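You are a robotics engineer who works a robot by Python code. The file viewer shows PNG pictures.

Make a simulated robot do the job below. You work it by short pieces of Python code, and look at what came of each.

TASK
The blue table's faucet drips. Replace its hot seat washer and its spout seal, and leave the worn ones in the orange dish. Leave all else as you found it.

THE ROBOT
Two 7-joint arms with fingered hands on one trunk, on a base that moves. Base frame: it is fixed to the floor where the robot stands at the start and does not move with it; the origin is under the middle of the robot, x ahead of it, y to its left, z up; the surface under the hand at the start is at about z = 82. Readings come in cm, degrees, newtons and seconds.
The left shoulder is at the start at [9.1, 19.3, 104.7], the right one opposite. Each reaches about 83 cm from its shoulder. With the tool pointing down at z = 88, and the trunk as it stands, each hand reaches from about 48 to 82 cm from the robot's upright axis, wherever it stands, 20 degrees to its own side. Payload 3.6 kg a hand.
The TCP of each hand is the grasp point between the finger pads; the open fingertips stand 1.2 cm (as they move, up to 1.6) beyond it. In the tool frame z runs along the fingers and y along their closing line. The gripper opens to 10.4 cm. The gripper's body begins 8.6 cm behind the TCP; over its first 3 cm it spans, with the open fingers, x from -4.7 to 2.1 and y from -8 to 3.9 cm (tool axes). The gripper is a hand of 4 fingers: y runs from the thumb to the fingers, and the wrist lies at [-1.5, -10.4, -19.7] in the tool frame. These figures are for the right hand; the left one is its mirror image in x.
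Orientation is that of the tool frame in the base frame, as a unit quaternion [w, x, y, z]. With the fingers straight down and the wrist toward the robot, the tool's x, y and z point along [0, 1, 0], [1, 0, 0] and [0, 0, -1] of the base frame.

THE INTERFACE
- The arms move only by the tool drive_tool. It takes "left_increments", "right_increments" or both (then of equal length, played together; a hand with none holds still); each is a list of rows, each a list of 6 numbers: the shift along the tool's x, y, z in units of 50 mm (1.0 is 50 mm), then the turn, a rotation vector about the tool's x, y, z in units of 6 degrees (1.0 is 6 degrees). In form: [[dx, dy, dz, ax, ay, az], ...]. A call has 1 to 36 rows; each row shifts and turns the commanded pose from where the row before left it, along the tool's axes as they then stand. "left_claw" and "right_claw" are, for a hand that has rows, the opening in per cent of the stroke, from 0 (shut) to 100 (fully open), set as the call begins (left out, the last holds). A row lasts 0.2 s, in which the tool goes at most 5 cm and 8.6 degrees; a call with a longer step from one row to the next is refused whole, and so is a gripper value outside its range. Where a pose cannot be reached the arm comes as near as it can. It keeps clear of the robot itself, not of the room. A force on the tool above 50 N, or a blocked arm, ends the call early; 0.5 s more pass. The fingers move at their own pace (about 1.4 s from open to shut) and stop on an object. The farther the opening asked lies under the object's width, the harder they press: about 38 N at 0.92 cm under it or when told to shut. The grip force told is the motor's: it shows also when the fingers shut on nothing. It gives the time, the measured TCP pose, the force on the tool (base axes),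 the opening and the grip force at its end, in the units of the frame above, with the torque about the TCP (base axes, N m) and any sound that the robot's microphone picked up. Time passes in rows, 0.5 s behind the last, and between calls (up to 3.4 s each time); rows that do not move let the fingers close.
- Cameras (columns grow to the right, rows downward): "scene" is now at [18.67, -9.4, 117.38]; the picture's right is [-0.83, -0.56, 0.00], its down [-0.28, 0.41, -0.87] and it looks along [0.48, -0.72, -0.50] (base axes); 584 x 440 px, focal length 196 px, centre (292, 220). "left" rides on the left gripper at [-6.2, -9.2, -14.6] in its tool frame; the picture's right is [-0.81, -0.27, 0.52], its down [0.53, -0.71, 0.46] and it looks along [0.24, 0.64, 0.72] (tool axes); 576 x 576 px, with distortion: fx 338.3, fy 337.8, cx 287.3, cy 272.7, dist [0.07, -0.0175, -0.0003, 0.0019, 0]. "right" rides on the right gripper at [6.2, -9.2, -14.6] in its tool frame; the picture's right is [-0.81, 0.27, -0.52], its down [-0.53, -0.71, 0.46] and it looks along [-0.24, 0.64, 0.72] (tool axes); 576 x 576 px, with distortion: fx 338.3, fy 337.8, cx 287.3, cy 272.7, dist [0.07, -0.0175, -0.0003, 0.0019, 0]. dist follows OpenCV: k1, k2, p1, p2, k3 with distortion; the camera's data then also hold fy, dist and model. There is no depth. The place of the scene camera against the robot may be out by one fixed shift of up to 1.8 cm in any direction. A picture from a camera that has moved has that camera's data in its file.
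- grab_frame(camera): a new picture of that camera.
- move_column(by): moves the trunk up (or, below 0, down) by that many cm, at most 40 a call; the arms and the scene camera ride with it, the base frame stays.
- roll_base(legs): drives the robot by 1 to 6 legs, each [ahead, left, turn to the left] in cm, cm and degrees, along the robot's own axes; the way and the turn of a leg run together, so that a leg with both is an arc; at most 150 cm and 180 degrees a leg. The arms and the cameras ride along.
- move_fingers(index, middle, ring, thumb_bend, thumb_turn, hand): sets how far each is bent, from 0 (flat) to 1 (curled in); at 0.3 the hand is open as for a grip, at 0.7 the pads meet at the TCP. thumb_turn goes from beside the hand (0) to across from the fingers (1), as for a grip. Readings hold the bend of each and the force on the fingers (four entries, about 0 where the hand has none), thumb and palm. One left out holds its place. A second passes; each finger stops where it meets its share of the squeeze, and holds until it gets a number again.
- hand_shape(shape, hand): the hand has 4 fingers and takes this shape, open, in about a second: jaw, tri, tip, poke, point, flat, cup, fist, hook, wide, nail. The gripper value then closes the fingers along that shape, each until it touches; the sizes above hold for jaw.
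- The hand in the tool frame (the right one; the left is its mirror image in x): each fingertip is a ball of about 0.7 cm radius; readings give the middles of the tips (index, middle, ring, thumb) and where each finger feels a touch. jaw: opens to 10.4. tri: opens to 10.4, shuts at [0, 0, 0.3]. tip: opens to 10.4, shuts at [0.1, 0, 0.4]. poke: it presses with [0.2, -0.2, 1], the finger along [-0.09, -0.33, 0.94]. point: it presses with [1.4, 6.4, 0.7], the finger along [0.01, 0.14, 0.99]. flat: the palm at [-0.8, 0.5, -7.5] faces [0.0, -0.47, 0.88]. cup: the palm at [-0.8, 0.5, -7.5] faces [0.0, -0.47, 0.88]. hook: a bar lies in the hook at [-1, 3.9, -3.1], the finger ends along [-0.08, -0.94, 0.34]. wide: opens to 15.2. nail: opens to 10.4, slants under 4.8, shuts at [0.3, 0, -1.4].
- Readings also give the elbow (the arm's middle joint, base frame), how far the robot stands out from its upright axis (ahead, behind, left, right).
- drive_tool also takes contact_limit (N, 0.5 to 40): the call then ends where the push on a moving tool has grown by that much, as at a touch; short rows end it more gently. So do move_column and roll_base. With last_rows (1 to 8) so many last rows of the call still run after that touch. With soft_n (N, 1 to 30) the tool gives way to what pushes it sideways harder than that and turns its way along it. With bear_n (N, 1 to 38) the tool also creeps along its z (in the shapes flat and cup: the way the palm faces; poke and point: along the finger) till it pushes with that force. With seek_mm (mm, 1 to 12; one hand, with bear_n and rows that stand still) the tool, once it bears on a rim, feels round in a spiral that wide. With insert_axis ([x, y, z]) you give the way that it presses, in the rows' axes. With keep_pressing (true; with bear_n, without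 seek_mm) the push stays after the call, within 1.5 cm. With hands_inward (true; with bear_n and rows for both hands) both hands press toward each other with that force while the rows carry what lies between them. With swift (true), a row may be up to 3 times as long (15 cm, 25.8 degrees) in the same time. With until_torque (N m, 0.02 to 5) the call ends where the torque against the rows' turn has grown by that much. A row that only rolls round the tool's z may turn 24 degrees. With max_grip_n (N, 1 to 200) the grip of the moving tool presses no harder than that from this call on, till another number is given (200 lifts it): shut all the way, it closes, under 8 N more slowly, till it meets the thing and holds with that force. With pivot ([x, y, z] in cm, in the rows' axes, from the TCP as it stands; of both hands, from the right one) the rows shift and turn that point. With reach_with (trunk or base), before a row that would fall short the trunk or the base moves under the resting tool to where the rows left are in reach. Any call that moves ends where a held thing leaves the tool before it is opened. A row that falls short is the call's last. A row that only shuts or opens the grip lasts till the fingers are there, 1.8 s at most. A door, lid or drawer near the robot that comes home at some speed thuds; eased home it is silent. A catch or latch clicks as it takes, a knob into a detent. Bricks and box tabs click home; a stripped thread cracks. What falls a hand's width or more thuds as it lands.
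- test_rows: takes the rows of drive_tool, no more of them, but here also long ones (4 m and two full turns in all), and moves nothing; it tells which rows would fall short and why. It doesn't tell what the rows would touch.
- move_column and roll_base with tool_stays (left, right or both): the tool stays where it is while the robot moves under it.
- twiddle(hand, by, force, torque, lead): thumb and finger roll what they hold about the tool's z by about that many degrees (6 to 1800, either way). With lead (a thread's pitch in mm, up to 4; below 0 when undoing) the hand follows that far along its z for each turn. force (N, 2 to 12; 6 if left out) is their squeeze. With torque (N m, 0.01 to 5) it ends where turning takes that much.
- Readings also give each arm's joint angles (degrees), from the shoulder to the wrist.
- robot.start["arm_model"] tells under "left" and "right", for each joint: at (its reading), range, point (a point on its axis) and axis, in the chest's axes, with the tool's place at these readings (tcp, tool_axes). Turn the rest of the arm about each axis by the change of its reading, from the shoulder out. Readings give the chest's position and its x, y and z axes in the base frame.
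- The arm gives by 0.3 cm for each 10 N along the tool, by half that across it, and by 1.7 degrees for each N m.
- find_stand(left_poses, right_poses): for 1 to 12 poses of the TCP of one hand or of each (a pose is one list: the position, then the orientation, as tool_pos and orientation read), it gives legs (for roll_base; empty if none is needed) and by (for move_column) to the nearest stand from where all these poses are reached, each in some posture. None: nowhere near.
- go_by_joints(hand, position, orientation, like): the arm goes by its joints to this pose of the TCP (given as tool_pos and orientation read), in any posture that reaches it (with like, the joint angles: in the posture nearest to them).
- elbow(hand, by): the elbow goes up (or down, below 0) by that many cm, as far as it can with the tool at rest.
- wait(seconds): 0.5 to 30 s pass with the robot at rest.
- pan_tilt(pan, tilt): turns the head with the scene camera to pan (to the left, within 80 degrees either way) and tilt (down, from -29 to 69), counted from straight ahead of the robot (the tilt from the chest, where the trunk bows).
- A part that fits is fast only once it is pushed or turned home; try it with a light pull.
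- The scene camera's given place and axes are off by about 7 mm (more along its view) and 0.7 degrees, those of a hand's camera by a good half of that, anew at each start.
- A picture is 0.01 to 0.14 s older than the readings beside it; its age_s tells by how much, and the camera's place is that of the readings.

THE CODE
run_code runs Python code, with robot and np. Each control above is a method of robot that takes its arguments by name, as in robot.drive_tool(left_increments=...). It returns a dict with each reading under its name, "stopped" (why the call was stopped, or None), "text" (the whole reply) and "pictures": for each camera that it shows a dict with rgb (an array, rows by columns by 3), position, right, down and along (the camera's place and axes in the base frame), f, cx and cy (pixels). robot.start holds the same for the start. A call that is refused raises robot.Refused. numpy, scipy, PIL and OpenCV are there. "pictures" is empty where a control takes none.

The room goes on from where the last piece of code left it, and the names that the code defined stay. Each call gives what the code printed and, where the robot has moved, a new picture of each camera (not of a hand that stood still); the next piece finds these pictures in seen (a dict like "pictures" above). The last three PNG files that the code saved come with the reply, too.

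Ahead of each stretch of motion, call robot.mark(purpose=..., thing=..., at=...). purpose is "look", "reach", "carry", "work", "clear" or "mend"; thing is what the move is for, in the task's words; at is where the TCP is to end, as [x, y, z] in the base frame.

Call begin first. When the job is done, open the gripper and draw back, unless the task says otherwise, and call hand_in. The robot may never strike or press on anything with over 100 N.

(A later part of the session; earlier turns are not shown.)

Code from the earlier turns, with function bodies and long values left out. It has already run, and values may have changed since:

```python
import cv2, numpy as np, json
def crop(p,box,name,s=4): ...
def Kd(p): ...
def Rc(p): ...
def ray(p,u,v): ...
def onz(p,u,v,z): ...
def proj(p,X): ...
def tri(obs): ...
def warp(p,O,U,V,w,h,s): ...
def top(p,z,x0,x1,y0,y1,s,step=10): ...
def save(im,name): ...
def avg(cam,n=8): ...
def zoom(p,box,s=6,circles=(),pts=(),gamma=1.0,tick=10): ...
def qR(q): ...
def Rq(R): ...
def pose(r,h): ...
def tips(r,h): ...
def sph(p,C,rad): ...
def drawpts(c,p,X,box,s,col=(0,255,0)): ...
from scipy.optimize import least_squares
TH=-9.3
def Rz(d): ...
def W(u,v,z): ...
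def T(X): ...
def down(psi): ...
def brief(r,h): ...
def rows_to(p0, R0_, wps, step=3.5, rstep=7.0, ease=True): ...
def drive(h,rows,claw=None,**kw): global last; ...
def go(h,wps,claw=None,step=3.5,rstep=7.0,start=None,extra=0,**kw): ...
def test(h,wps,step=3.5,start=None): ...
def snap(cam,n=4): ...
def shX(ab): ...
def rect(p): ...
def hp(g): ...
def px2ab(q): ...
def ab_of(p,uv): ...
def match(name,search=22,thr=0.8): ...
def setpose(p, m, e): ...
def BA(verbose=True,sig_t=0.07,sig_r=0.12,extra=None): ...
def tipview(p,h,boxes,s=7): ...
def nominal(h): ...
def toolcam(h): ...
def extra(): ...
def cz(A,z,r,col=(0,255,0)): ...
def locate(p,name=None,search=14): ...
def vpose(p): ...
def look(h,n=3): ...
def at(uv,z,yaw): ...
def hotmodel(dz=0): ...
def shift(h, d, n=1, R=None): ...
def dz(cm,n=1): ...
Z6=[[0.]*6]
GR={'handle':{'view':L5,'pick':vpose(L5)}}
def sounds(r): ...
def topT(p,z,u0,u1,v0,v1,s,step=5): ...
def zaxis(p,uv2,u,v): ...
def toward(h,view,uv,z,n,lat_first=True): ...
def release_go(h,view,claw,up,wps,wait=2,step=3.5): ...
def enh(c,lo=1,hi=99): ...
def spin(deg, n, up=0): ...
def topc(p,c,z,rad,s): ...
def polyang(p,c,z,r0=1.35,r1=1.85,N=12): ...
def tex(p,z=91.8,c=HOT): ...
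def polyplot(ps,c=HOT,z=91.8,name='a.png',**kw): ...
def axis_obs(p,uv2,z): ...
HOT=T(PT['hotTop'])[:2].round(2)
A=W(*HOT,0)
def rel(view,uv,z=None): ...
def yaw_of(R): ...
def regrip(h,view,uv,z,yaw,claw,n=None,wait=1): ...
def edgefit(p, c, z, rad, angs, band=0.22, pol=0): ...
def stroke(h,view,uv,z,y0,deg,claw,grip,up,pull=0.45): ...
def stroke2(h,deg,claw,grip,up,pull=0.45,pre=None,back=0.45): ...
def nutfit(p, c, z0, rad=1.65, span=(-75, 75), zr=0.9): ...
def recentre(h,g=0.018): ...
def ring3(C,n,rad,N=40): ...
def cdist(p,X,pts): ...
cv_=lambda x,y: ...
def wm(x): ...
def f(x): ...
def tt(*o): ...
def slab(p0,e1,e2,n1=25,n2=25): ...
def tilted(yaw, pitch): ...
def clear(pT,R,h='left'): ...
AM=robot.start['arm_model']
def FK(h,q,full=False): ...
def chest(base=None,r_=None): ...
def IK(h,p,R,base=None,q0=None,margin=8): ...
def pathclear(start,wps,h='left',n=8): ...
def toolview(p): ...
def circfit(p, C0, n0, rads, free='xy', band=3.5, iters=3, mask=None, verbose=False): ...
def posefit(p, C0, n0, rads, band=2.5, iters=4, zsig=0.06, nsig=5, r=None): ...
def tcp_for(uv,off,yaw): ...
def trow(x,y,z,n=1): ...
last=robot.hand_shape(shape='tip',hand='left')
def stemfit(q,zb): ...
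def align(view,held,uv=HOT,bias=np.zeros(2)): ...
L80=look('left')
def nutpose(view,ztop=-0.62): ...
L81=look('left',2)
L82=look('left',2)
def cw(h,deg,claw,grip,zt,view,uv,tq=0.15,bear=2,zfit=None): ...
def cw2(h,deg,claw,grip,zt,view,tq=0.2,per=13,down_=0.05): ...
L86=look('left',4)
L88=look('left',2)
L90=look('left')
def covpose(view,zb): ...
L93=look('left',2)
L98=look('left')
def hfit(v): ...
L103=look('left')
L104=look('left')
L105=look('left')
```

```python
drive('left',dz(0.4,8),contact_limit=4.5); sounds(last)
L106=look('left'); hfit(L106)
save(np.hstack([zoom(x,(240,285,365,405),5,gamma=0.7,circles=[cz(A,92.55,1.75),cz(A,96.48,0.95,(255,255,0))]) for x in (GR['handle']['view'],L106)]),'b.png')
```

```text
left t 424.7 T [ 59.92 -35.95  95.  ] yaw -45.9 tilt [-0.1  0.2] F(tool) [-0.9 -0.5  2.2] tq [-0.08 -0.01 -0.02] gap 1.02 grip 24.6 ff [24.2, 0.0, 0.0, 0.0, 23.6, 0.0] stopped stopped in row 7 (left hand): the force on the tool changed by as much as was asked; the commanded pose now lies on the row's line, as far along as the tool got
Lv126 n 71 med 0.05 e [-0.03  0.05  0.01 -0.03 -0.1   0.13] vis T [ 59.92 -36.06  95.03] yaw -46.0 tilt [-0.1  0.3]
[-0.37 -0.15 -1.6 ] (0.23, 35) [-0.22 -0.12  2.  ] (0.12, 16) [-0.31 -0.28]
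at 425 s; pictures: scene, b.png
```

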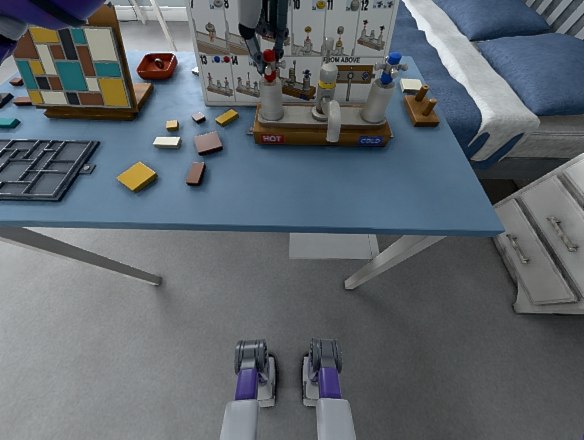

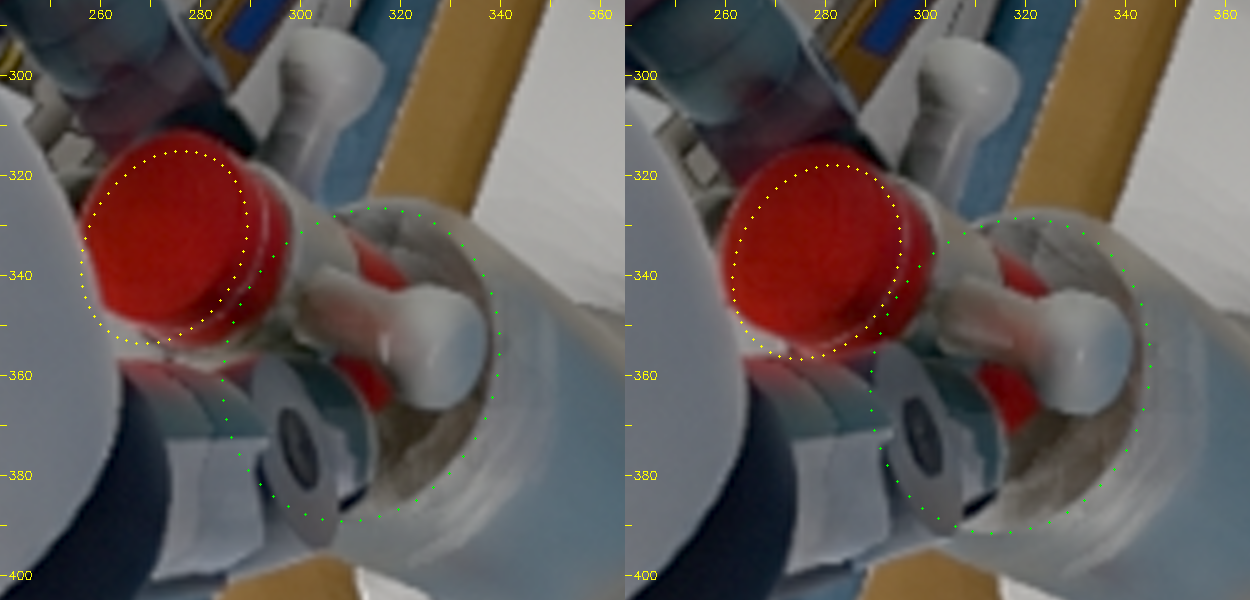

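```python
print(last['left_fingertips'], last['left_bend'], last["left joints allow a turn about the tool's z of"])
CEN=np.array([59.37,-46.2]); Cw=W(*CEN,0)
ims=[]
for x in (L82,L86,L93,L88):
    q=proj(x,W(*CEN,91.0))
    ims.append(zoom(x,(q[0]-65,q[1]-90,q[0]+55,q[1]+70),4,gamma=0.9))
save(np.hstack(ims),'a.png')
save(zoom(L80,(150,130,576,340),4,gamma=1.0),'b.png')
Rv=snap('right',4); save(Rv['rgb'],'c.png')
```

```text
[[-0.14, 1.05, 0.42], [0.78, -0.29, -5.88], [2.46, -0.42, -6.49], [-0.08, -1.58, 0.31]] [0.66, 1.0, 1.0, 0.63, 1.0] [80.0, -150.0]
at 425 s; pictures: a.png, b.png, c.png
```

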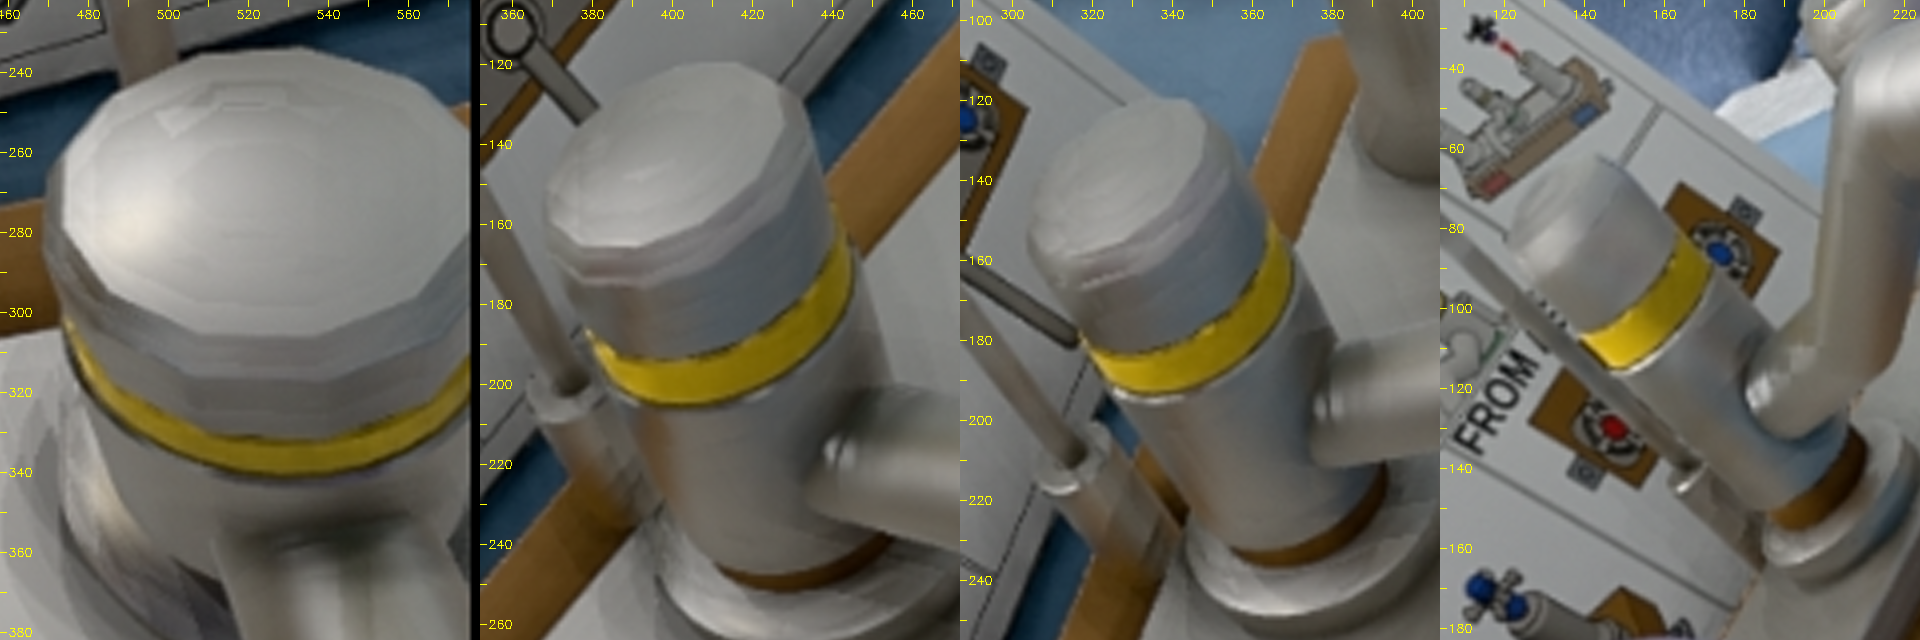

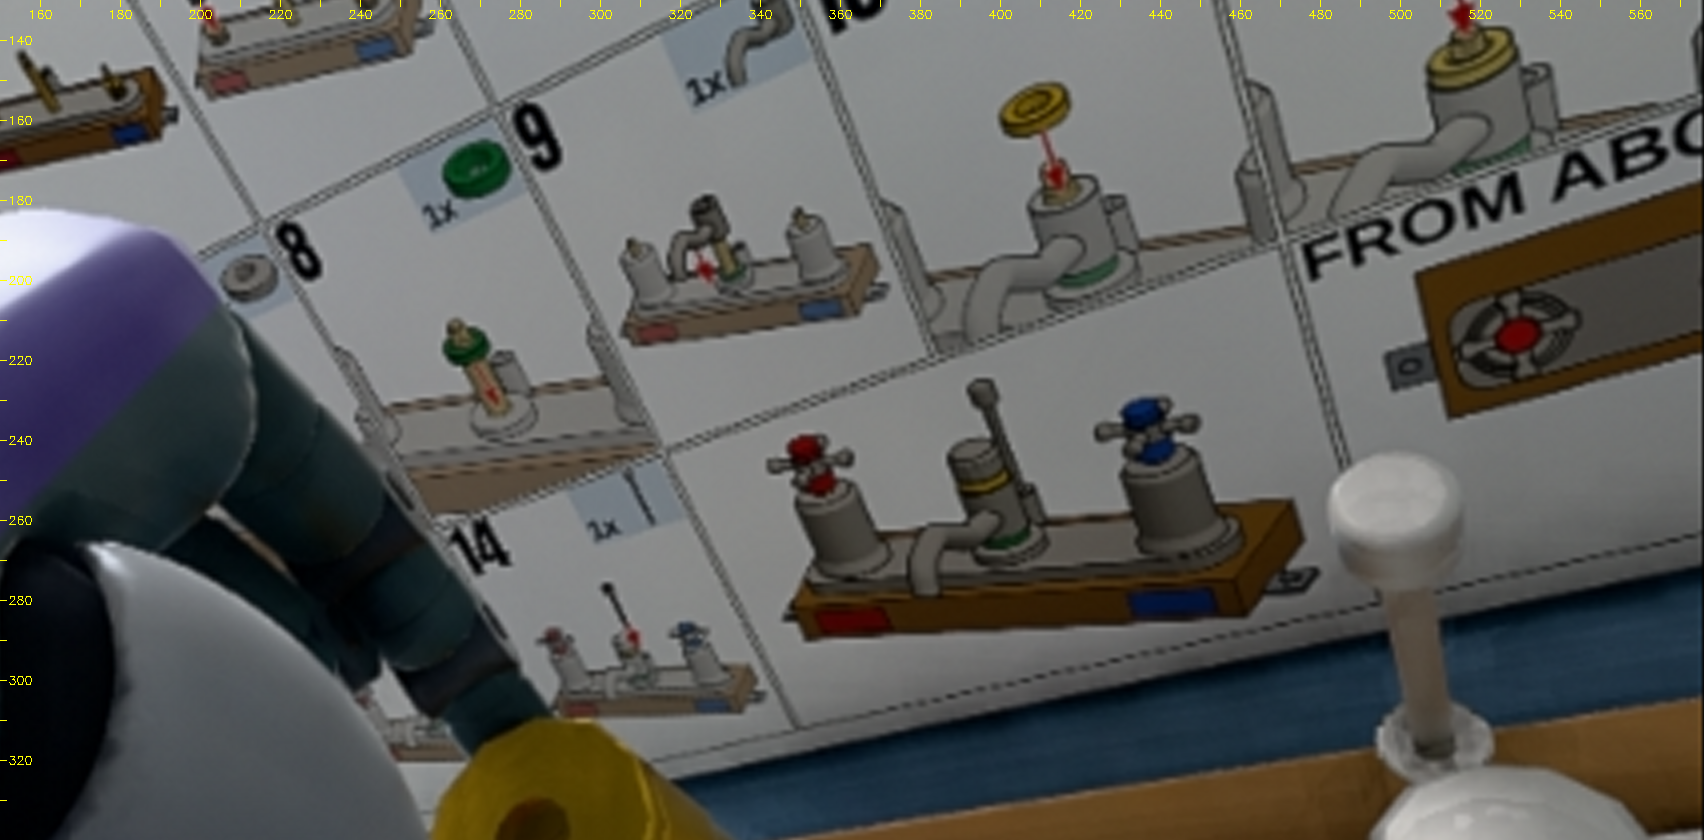

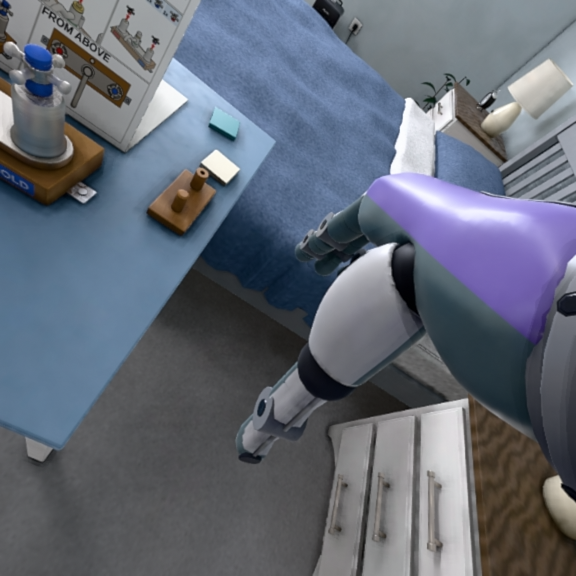

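```python
def multifit(views,c,z,rad,span=(-70,70),band=3,fixc=False,iters=3,far=False):
    # horizontal circle seen in several views; edges on the camera side (or far side)
    x=np.array([c[0],c[1],z,rad],float)
    G=[cv2.GaussianBlur(np.log(p['rgb'].astype(np.float32)+10),(0,0),0.7) for p in views]
    def pts(x,a): return np.stack([x[0]+x[3]*np.cos(a),x[1]+x[3]*np.sin(a),np.full(len(a),x[2])],1)@Rz(TH).T
    for it in range(iters):
        obs=[]
        for p,g in zip(views,G):
            d=T(p['position'])[:2]-x[:2]; a=np.arctan2(d[1],d[0])+np.radians(np.linspace(span[0],span[1],40))
            q=proj(p,pts(x,a)); tq=proj(p,pts(x,a+0.02))-q; nn=np.stack([tq[:,1],-tq[:,0]],1); nn/=np.linalg.norm(nn,axis=1)[:,None]
            s=np.arange(-band,band+.01,0.1); aa=[];Q=[];N=[]
            for i in range(len(a)):
                if not (4<q[i,0]<g.shape[1]-4 and 4<q[i,1]<g.shape[0]-4): continue
                uv=(q[i]+s[:,None]*nn[i]).astype(np.float32); pr=cv2.remap(g,uv[None,:,0],uv[None,:,1],cv2.INTER_CUBIC)[0]
                dd=np.linalg.norm(np.gradient(pr,axis=0),axis=1); k=dd.argmax()
                if 0<k<len(s)-1: aa.append(a[i]);Q.append(uv[k]);N.append(nn[i])
            if aa: obs.append((p,np.array(aa),np.array(Q),np.array(N)))
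        def f(y):
            y=np.r_[c,y[2:]] if fixc else y
            return np.concatenate([((proj(p,pts(y,a))-Q)*N).sum(1) for p,a,Q,N in obs])
        sol=least_squares(f,x,loss='cauchy',f_scale=0.4); x=np.r_[c,sol.x[2:]] if fixc else sol.x; band=max(1.5,band*0.7)
    return x.round(3),round(float(np.median(np.abs(sol.fun))),2)
VS=[L80,L81,L82,L86,L93,L88,L98,L104,L90]
print('ring top',multifit(VS,CEN,92.6,1.42,band=4))
print('ring bottom',multifit(VS,CEN,91.9,1.42,band=4))
print('seal top',multifit([L86,L93,L88,L98,L104],CEN,88.2,1.5,span=(-60,10),band=4,fixc=True))
print('seal bottom',multifit([L86,L93,L88,L98,L104],CEN,87.5,1.35,span=(-50,10),band=4,fixc=True))
ims=[]
for x in (L82,L86,L93,L88):
    q=proj(x,W(*CEN,91.0))
    ims.append(zoom(x,(q[0]-65,q[1]-90,q[0]+55,q[1]+70),4,gamma=0.9,circles=[cz(Cw,94.5,1.3),cz(Cw,92.6,1.42),cz(Cw,91.9,1.42,(255,0,0)),cz(Cw,88.2,1.5),cz(Cw,87.5,1.35,(255,0,0))]))
save(np.hstack(ims),'a.png')
```

```text
ring top (array([ 59.377, -46.227,  92.979,   1.457]), 0.45)
ring bottom (array([ 59.378, -46.23 ,  92.206,   1.567]), 0.39)
seal top (array([ 59.37 , -46.2  ,  88.214,   1.588]), 0.36)
seal bottom (array([ 59.37 , -46.2  ,  87.395,   1.395]), 0.2)
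at 425 s; pictures: a.png
```

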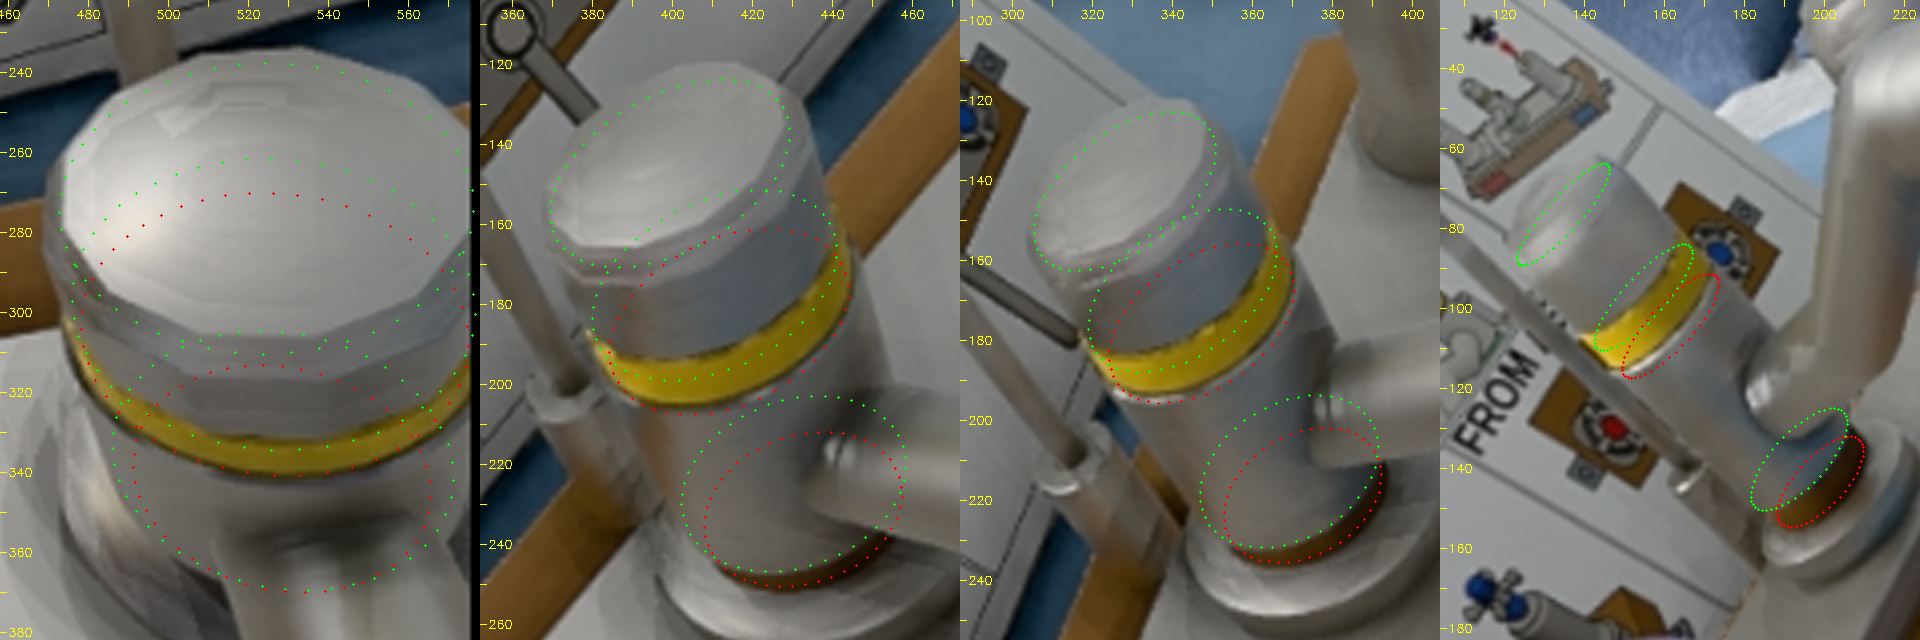

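```python
CEN=np.array([59.38,-46.23]); Cw=W(*CEN,0)
def capfit(p,z0,rad=1.33,span=(-80,80),zr=0.6,c=None):
    c=CEN if c is None else c
    d=T(p['position'])[:2]-c; a0=np.degrees(np.arctan2(d[1],d[0]))
    g=cv2.GaussianBlur(p['rgb'].astype(np.float32).mean(2),(0,0),0.7); best=[]
    a=a0+np.linspace(span[0],span[1],90)
    def P(r_,z): return np.stack([c[0]+r_*np.cos(np.radians(a)),c[1]+r_*np.sin(np.radians(a)),np.full(len(a),z)],-1)@Rz(TH).T
    def S(X): uv=proj(p,X).astype(np.float32); return cv2.remap(g,uv[None,:,0],uv[None,:,1],cv2.INTER_LINEAR)[0]
    for z in np.arange(z0-0.3,z0+zr,0.02):
        for ph in range(0,30,2):
            r_=rad*np.cos(np.radians(15))/np.cos(np.radians((a-ph)%30-15))
            best.append((round(float(np.abs(S(P(r_-0.04,z))-S(P(r_+0.04,z))).mean()),2),round(float(z),2),ph))
    return max(best)
for rad in (1.26,1.3,1.34,1.38):
    print(rad,[capfit(x,94.6,rad) for x in (L82,L86,L93,L81,L104)])
p,R=vpose(L106)
test('left',[(p+[0,0,4],R),at(CEN,98.5,-100),at(CEN,94.15,-122),at(CEN,94.15,-32)],start=(p,R),step=5)
for y in (-122,-90,-60,-32,30,60,100): print(y,IK('left',*at(CEN,94.15,y)))
print(last['left_joint angles'],AM['left']['range'])
```

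```text
1.26 [(45.25, 94.58, 0), (25.53, 94.68, 0), (13.41, 94.7, 28), (30.55, 94.54, 28), (13.9, 94.68, 28)]
1.3 [(54.19, 94.72, 28), (27.2, 94.74, 28), (14.08, 94.74, 28), (35.38, 94.78, 28), (14.61, 94.74, 28)]
1.34 [(47.7, 94.84, 20), (26.06, 94.78, 28), (13.68, 94.78, 2), (33.18, 94.98, 26), (14.77, 94.78, 2)]
1.38 [(37.91, 94.98, 2), (23.05, 94.82, 0), (12.54, 94.8, 8), (26.48, 95.18, 2), (14.3, 94.82, 2)]
every row is in reach
left fingertips at the last pose, as now bent (base frame): [[51.8, -56.1, 93.9], [51.4, -54.4, 100.2], [52.4, -53.1, 100.8], [49.8, -54.3, 94.0]]
-122 (array([ 131.,  -14.,  -49.,   11.,   90., -106.,  -90.]), 0.43, array([ 38., -29., 109.]))
-90 (array([119.,   6., -55.,  59.,  91., -87., -40.]), 0.0, array([ 40., -19., 103.]))
-60 (array([119.,  14., -62.,  78.,  78., -78.,  -0.]), 0.0, array([ 40., -15., 102.]))
-32 (array([120.,  13., -65.,  87.,  61., -83.,  35.]), 0.0, array([ 40., -15., 103.]))
30 (array([ 133.,   -1.,  -82.,   74.,   57., -107.,   97.]), 0.0, array([ 40., -23., 109.]))
60 (array([ 145.,  -14., -104.,   52.,   84., -107.,  118.]), 0.0, array([ 37., -30., 114.]))
100 (array([ 151.,  -15., -122.,   48.,  116., -107.,  149.]), 5.42, array([ 36., -30., 116.]))
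[118.0, 28.3, -59.6, 89.7, 75.5, -80.5, 10.2] [[-66.0, 170.0], [-23.0, 147.0], [-147.0, 147.0], [2.0, 144.0], [-164.0, 164.0], [-115.0, 115.0], [-172.0, 172.0]]
at 425 s; pictures: scene
```

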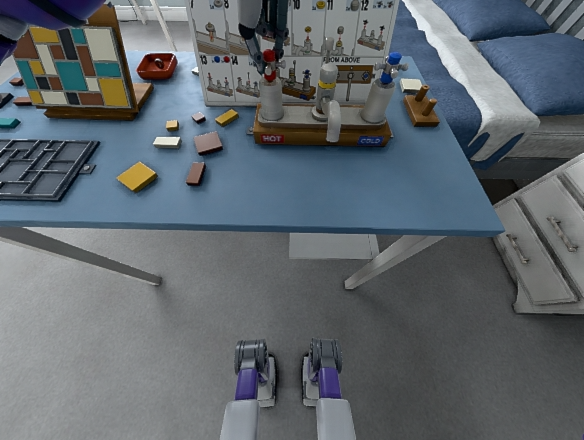

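```python
robot.mark(purpose="reach",thing="spout cap",at=[float(x) for x in W(*CEN,94.15)])
tg=tcp_for(CEN,(-0.08,-0.03),-75)
release_go('left',L106,41,3.6,[at((59.5,-41),99.0,-60),at(tg,98.3,-75),at(tg,96.8,-75)],wait=3)
L107=look('left'); print(rel(L107,CEN)); print(capfit(L107,94.7,1.3,span=(-10,80)))
S=snap('scene',4); save(zoom(S,(250,0,400,140),6),'a.png')
```

```text
left t 428.4 T [ 59.27 -46.19  96.84] yaw -75.4 tilt [ 0.  -0.1] F(tool) [ 0.6 -0.1 -0.2] tq [-0.03 -0.02  0.03] gap 4.31 grip 0.0 ff [0.1, 0.0, 0.1, 0.0, 0.1, 0.1] stopped None
Lv127 n 12 med 0.13 e [-0.05  0.01  0.05  0.09 -0.09 -0.06] vis T [ 59.35 -46.24  96.84] yaw -75.2 tilt [ 0.1 -0.1]
[ 0.03 -0.01  0.  ]
(5.78, 94.82, 28)
at 428 s; pictures: scene, left, a.png
```

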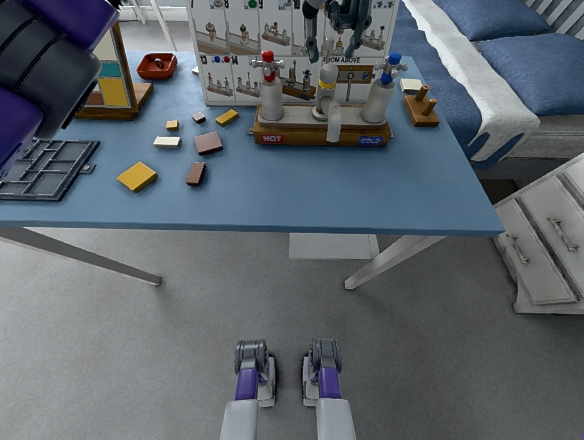

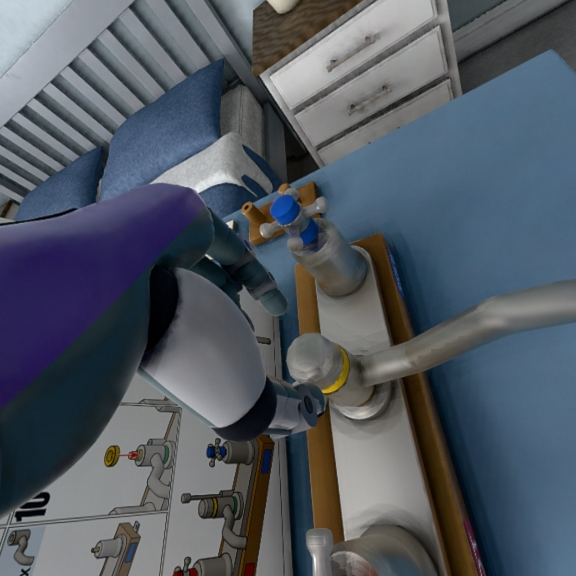

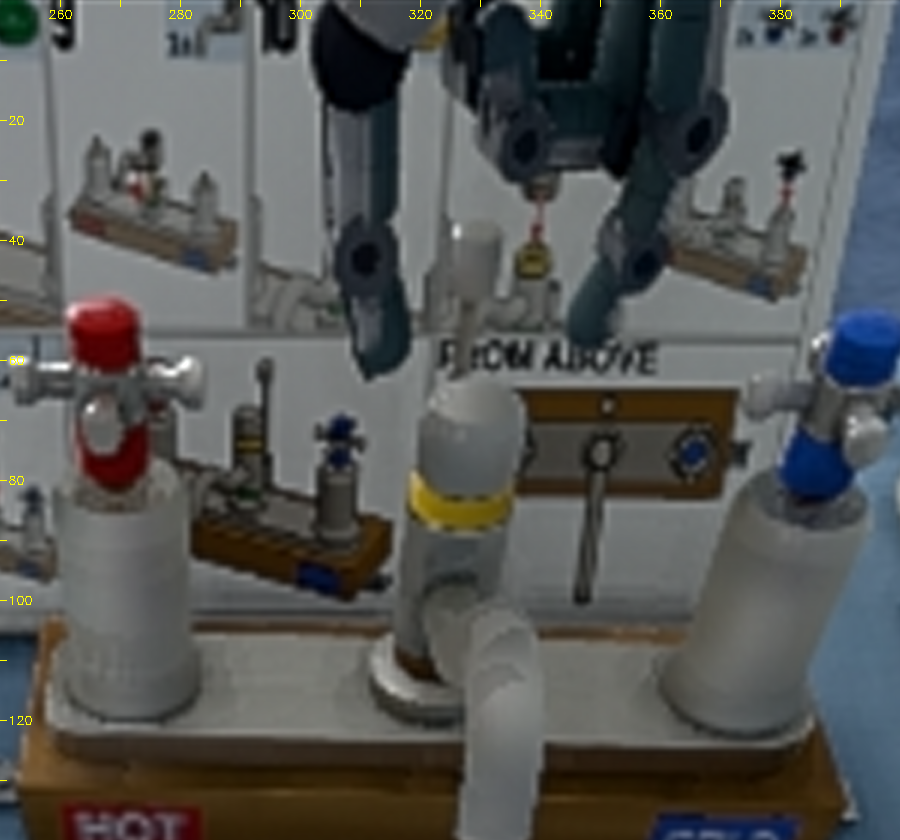

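```python
drive('left',trow(0.08,0,1.0)+trow(0,0,1.68,3),contact_limit=4)
L108=look('left',2); d=rel(L108,CEN); print(d)
S=snap('scene',4); save(zoom(S,(250,0,400,140),6),'a.png')
```

```text
left t 429.9 T [ 59.49 -46.28  94.47] yaw -75.3 tilt [ 0.  -0.1] F(tool) [0.3 0.2 0.3] tq [-0.03  0.01  0.  ] gap 4.31 grip 0.1 ff [0.0, 0.0, 0.0, 0.0, 0.0, 0.0] stopped None
Lv128 n 9 med 0.14 e [ 0.04 -0.05 -0.05  0.03  0.02 -0.05] vis T [ 59.44 -46.21  94.36] yaw -75.1 tilt [0.1 0. ]
[-0.07  0.01 -0.  ]
at 430 s; pictures: scene, left, a.png
```

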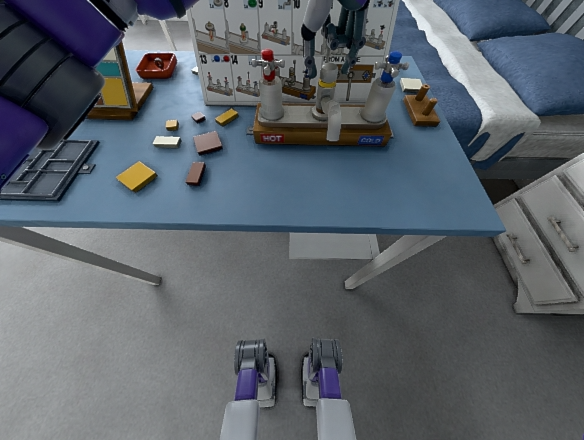

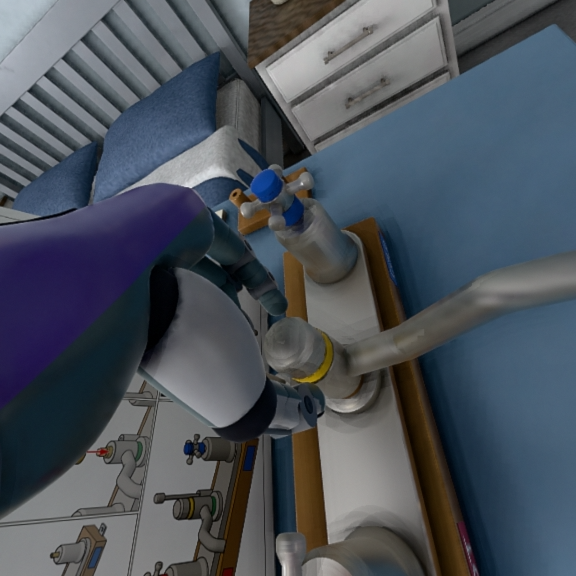

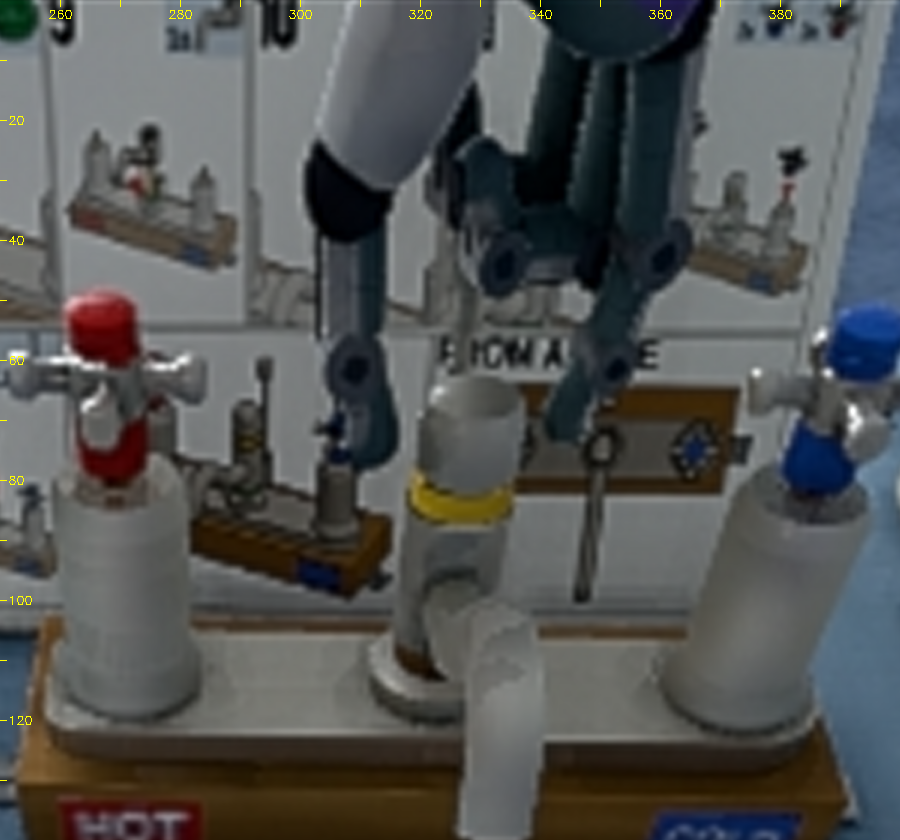

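```python
robot.mark(purpose="work",thing="spout cap",at=[float(x) for x in W(*CEN,94.2)])
drive('left',trow(0,0,0.17)+Z6*2,claw=0,max_grip_n=22)
drive('left',spin(12,3)+spin(28,4),until_torque=0.32); sounds(last)
L109=look('left',4); print(rel(L109,CEN)); print(capfit(L109,94.7,1.3,span=(-10,80)))
save(np.hstack([zoom(toolview(x),(240,290,360,410),6,gamma=0.8) for x in (L108,L109)]),'b.png')
```

```text
left t 430.9 T [ 59.5  -46.37  94.24] yaw -75.3 tilt [ 0.  -0.1] F(tool) [-0.4  0.1  0.2] tq [ 0.03  0.   -0.02] gap 2.21 grip 22.0 ff [5.4, 0.0, 0.0, 0.0, 4.8, 0.1] stopped None
left t 432.7 T [ 59.51 -46.34  94.19] yaw -35.1 tilt [ 0.1 -0.2] F(tool) [ 0.4 -1.8 -1.4] tq [0.02 0.04 0.03] gap 2.06 grip 22.2 ff [20.5, 0.0, 0.1, 0.1, 22.6, 0.1] stopped None
Lv129 n 44 med 0.07 e [ 0.03 -0.07  0.11  0.06 -0.02  0.04] vis T [ 59.43 -46.22  94.17] yaw -35.0 tilt [ 0.1 -0. ]
[-0.04 -0.03 -0.  ]
(4.87, 94.46, 20)
at 433 s; pictures: scene, left, b.png
```

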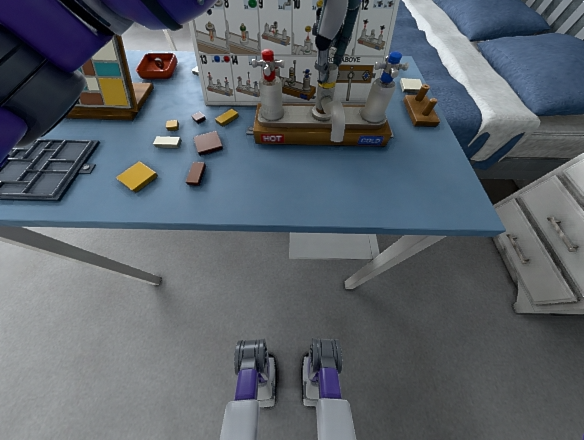

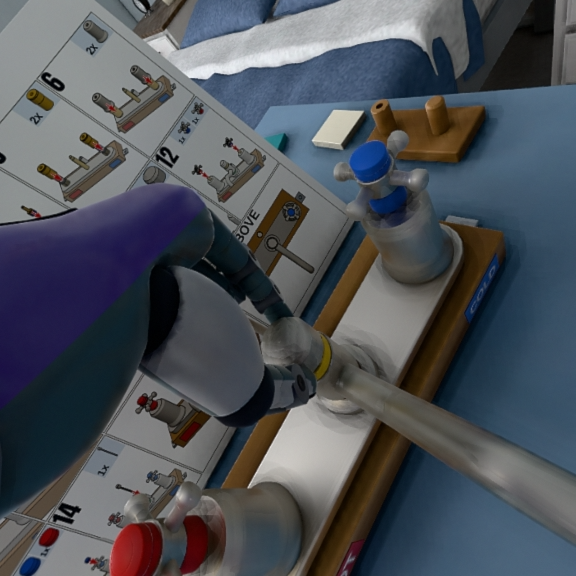

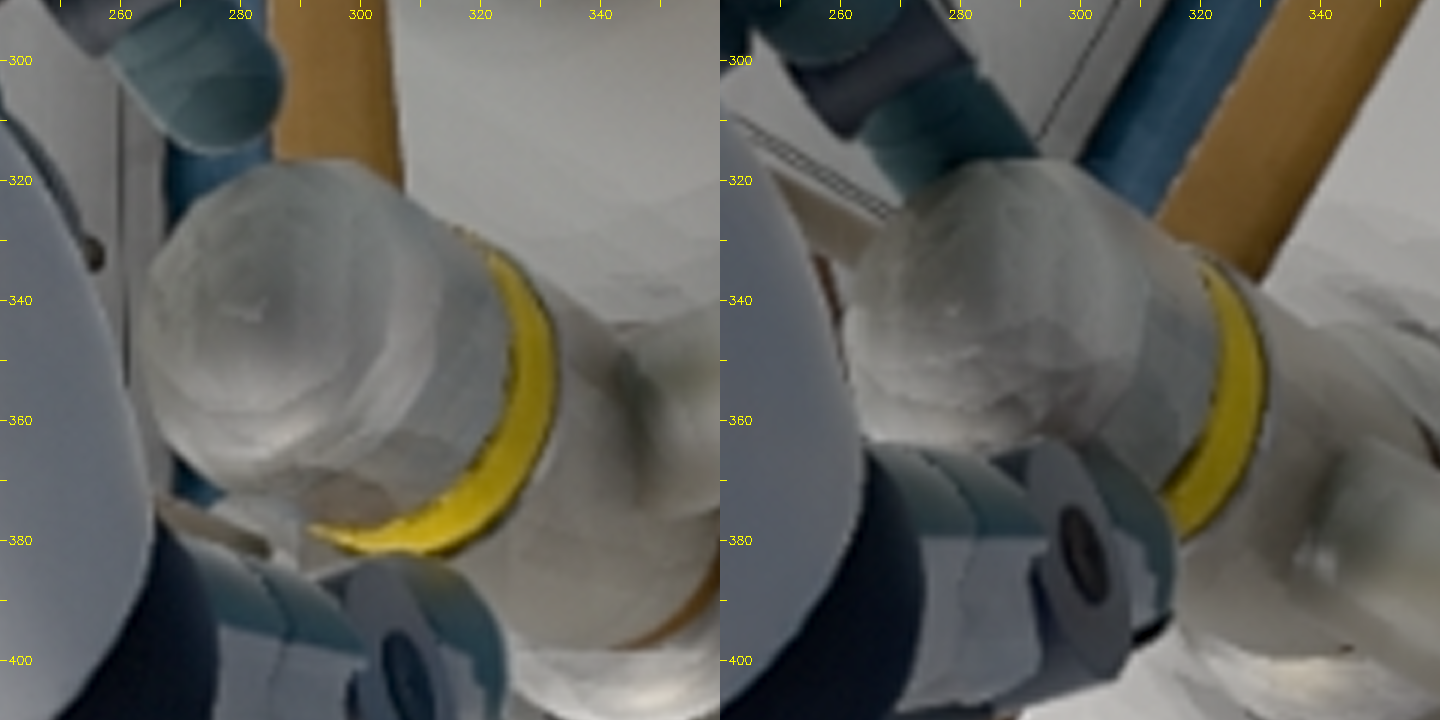

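```python
drive('left',Z6+spin(-38,2),claw=34)
last=robot.twiddle(hand='left',by=-40,force=8,lead=-1.5); print(last['text'][:1500]); brief(last,'left')
L110=look('left',4); print(rel(L110,CEN)); print(capfit(L110,94.7,1.3,span=(-10,80)))
save(np.hstack([zoom(toolview(x),(240,290,360,410),6,gamma=0.8) for x in (L108,L110)]),'b.png')
```

```text
left t 434.6 T [ 59.47 -46.45  94.13] yaw -73.2 tilt [-0.2 -0.2] F(tool) [ 0.2  0.1 -0. ] tq [ 0.   -0.02 -0.  ] gap 3.38 grip 0.1 ff [0.0, 0.0, 0.0, 0.0, 0.0, 0.0] stopped None
clock: 441.1
left_tool_pos: [51.16, -55.45, 94.18]
left_orientation: [0.001, 0.916, 0.402, -0.001]
left_contact_force: [-0.7, 0.0, 0.8]
left_mean force: [-0.36, 0.53, -0.04]
left_ft_torque: [-0.01, -0.01, 0.01]
left_finger_gap: 3.43
left_grip_force: 0.1
left_shape: tip
left_bend: [0.57, 0.93, 0.95, 0.57, 1.0]
left_finger forces: [0.0, 0.0, 0.2, 0.1, 0.1, 0.0]
left_fingertips: [[-0.05, 2.4, 0.42], [0.93, -0.46, -4.79], [2.49, -0.67, -5.65], [-0.01, -2.66, 0.31]]
left_joint angles: [115.3, 11.1, -58.4, 86.8, 56.4, -87.0, 31.0]
left_elbow: [36.37, -22.63, 100.8]
right_tool_pos: [28.15, -88.54, 106.31]
right_orientation: [0.0, 0.759, 0.651, 0.0]
right_contact_force: [-0.8, 0.2, -0.7]
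right_mean force: [0.11, 0.08, 0.12]
right_ft_torque: [-0.01, -0.03, 0.01]
right_finger_gap: 10.36
right_grip_force: 0.0
right_shape: jaw
right_bend: [0.3, 0.3, 0.3, 0.3, 0.97]
right_finger forces: [0.1, 0.0, 0.1, 0.1, 0.0, 0.0]
right_fingertips: [[0.54, 5.87, 0.28], [-1.15, 5.94, 0.36], [-2.8, 5.91, -0.05], [-0.08, -5.87, 0.16]]
right_joint angles: [30.6, 88.6, 49.6, 107.4, 91.3, -97.6, 16.5]
right_elbow: [-3.04, -90.66, 105.82]
trunk travel left (down, up): [-27.4, 26.2]
robot x, y, heading: [-6.47, -38.81, -8.6]
stands out: [64.8, 28.8, 30.1, 56.4]
chest position: [0.91, -40.24, 105.93]
chest axes: [[0.8052, -0.1233, -0.5801], [0.1514, 0.9885, 0.0], [0.5734, -0.0878, 0.8146]]
head pan, tilt: [0.0, 62.0]
fingers rolled: -40.0
strokes: 1
left t 441.1 T [ 59.45 -46.45  94.18] yaw -33.3 tilt [-0.  -0.2] F(tool) [-0.5 -0.5 -0.8] tq [-0.01 -0.   -0.01] gap 3.43 grip 0.1 ff [0.0, 0.0, 0.2, 0.1, 0.1, 0.0] stopped None
Lv130 n 45 med 0.07 e [ 0.02 -0.02 -0.02 -0.03 -0.08  0.08] vis T [ 59.36 -46.32  94.15] yaw -33.2 tilt [-0.1 -0.2]
[ 0.09 -0.03 -0.  ]
(5.22, 95.12, 10)
at 441 s; pictures: scene, left, b.png
```

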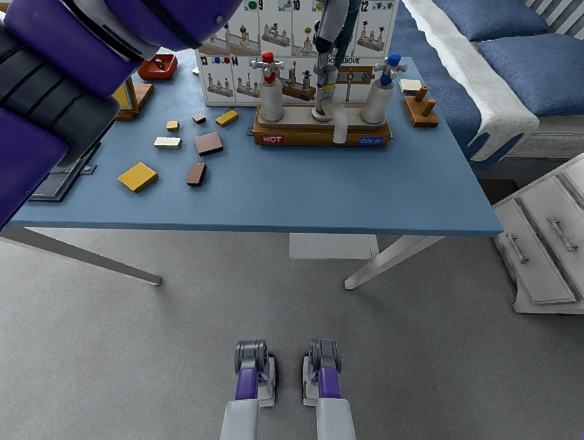

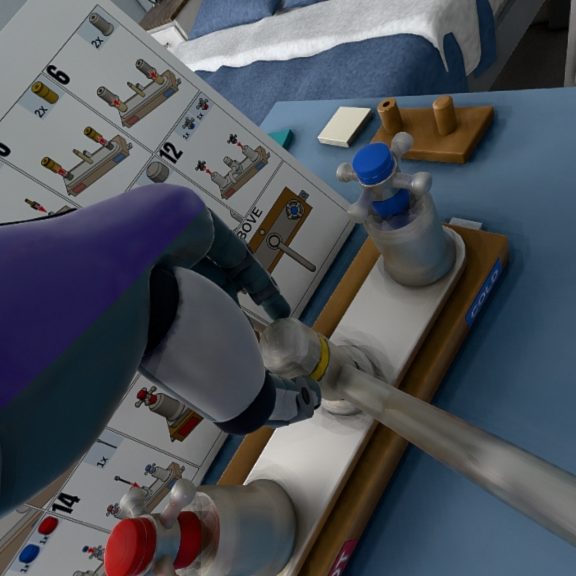

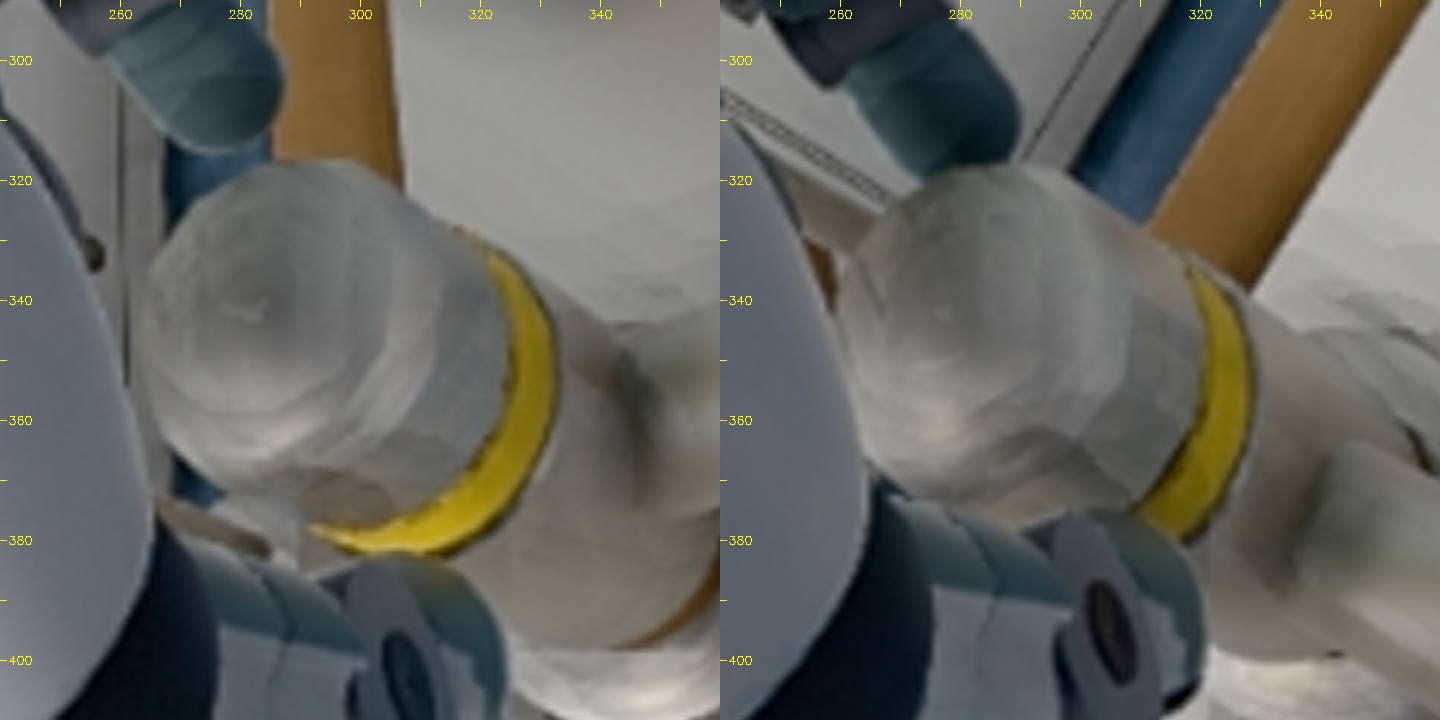

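```python
def ccw(h,deg,claw,grip,view,uv,zt,up=0.035,pull=0.3,off=(-0.05,-0.03)):
    p,R=vpose(view); t=T(p); y=yaw_of(R)
    F=Rz(-TH)@np.array(last[h+'_contact_force'])
    e=np.array(uv)-t[:2]
    pre=np.r_[np.clip(F[:2]*0.018+0.5*e,-0.2,0.2),np.clip(0.8*(zt-t[2])-0.028*F[2]*-1,-0.5,0.5)]
    drive(h,Z6+shift(h,pre)+spin(-deg,int(np.ceil(abs(deg)/21))),claw=claw)
    drive(h,Z6+spin(deg,int(np.ceil(abs(deg)/21)),up=up)+(dz(pull,1) if pull else []),claw=0,max_grip_n=grip,until_torque=0.3); sounds(last)
    return look(h,2)
def capbottom(v,z0=93.0):
    # height of the cap's lower edge (grey above, yellow below) on the camera's side
    d=T(v['position'])[:2]-CEN; a=np.arctan2(d[1],d[0])+np.radians(np.linspace(10,60,30))
    im=v['rgb'].astype(np.float32); g=cv2.GaussianBlur((im[...,0]+im[...,1])/2-im[...,2],(0,0),0.6)
    zs=np.arange(91.7,94.6,0.02); pr=[]
    for z in zs:
        uv=proj(v,np.stack([CEN[0]+1.44*np.cos(a),CEN[1]+1.44*np.sin(a),np.full(len(a),z)],1)@Rz(TH).T).astype(np.float32)
        pr.append(cv2.remap(g,uv[None,:,0],uv[None,:,1],cv2.INTER_LINEAR).mean())
    pr=np.array(pr); th=(pr.max()+np.percentile(pr,10))/2; k=np.where(pr>th)[0]
    return round(zs[k[0]],2),round(zs[k[-1]],2)
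print([capbottom(x) for x in (L107,L108,L109,L110)])
v_=L110; capturn=80; HV=[]
for i in range(3):
    v_=ccw('left',82,36,12,v_,CEN,94.25+capturn/360*0.15); capturn+=82; HV.append(v_)
    print(capturn,capbottom(v_),rel(v_,CEN))
    if last['stopped']: break
save(np.hstack([zoom(toolview(x),(240,290,360,410),5,gamma=0.8) for x in (L109,HV[0],HV[-1])]),'b.png')
```

```text
[(np.float64(92.06), np.float64(92.98)), (np.float64(92.06), np.float64(92.9)), (np.float64(92.12), np.float64(92.94)), (np.float64(92.08), np.float64(92.94))]
left t 443.0 T [ 59.33 -46.38  94.35] yaw -115.3 tilt [-0.3 -0.5] F(tool) [ 1.  -0.5 -0. ] tq [ 0.   -0.05 -0.02] gap 3.65 grip 0.1 ff [0.0, 0.0, 0.0, 0.0, 0.0, 0.0] stopped None
left t 445.3 T [ 59.5  -46.26  94.3 ] yaw -33.1 tilt [0.  0.2] F(tool) [-1.5 -2.   4.5] tq [-0.01 -0.03  0.05] gap 2.34 grip 12.3 ff [9.4, 0.0, 0.1, 0.0, 12.0, 0.1] stopped None
Lv131 n 44 med 0.06 e [-0.04  0.   -0.02 -0.04 -0.07  0.05] vis T [ 59.41 -46.23  94.38] yaw -33.0 tilt [0.  0.2]
162 (np.float64(92.02), np.float64(92.94)) [-0.01 -0.02 -0.  ]
left t 448.8 T [ 59.32 -46.19  94.48] yaw -115.1 tilt [ 0.1 -0.1] F(tool) [ 0.2 -0.5 -0.1] tq [-0.    0.01  0.01] gap 3.71 grip 0.0 ff [0.0, 0.0, 0.1, 0.0, 0.0, 0.0] stopped None
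left t 451.2 T [ 59.34 -46.33  94.41] yaw -33.1 tilt [ 0.1 -0.2] F(tool) [ 0.1 -1.2  5.8] tq [ 0.02 -0.01  0.02] gap 2.39 grip 11.4 ff [10.1, 0.0, 0.1, 0.0, 10.9, 0.0] stopped None
Lv132 n 44 med 0.05 e [ 0.04 -0.03  0.14 -0.04  0.02  0.11] vis T [ 59.34 -46.23  94.53] yaw -33.1 tilt [0.1 0. ]
244 (np.float64(92.0), np.float64(92.94)) [0.02 0.03 0.  ]
left t 454.5 T [ 59.35 -46.27  94.48] yaw -115.1 tilt [-0.  -0.3] F(tool) [ 0.2 -0.2  0.4] tq [-0.04  0.04  0.02] gap 3.82 grip 0.0 ff [0.1, 0.0, 0.1, 0.0, 0.0, 0.0] stopped None
left t 456.7 T [ 59.43 -46.25  94.47] yaw -33.3 tilt [-0.1 -0.3] F(tool) [ 2.2 -0.3  4.5] tq [-0.05 -0.01  0.02] gap 2.36 grip 11.7 ff [10.1, 0.0, 0.0, 0.0, 11.2, 0.0] stopped None
Lv133 n 44 med 0.06 e [ 0.01  0.05 -0.03 -0.07  0.01 -0.04] vis T [ 59.31 -46.22  94.51] yaw -33.2 tilt [ 0.  -0.1]
326 (np.float64(92.0), np.float64(92.92)) [0.04 0.06 0.  ]
at 457 s; pictures: scene, left, b.png
```

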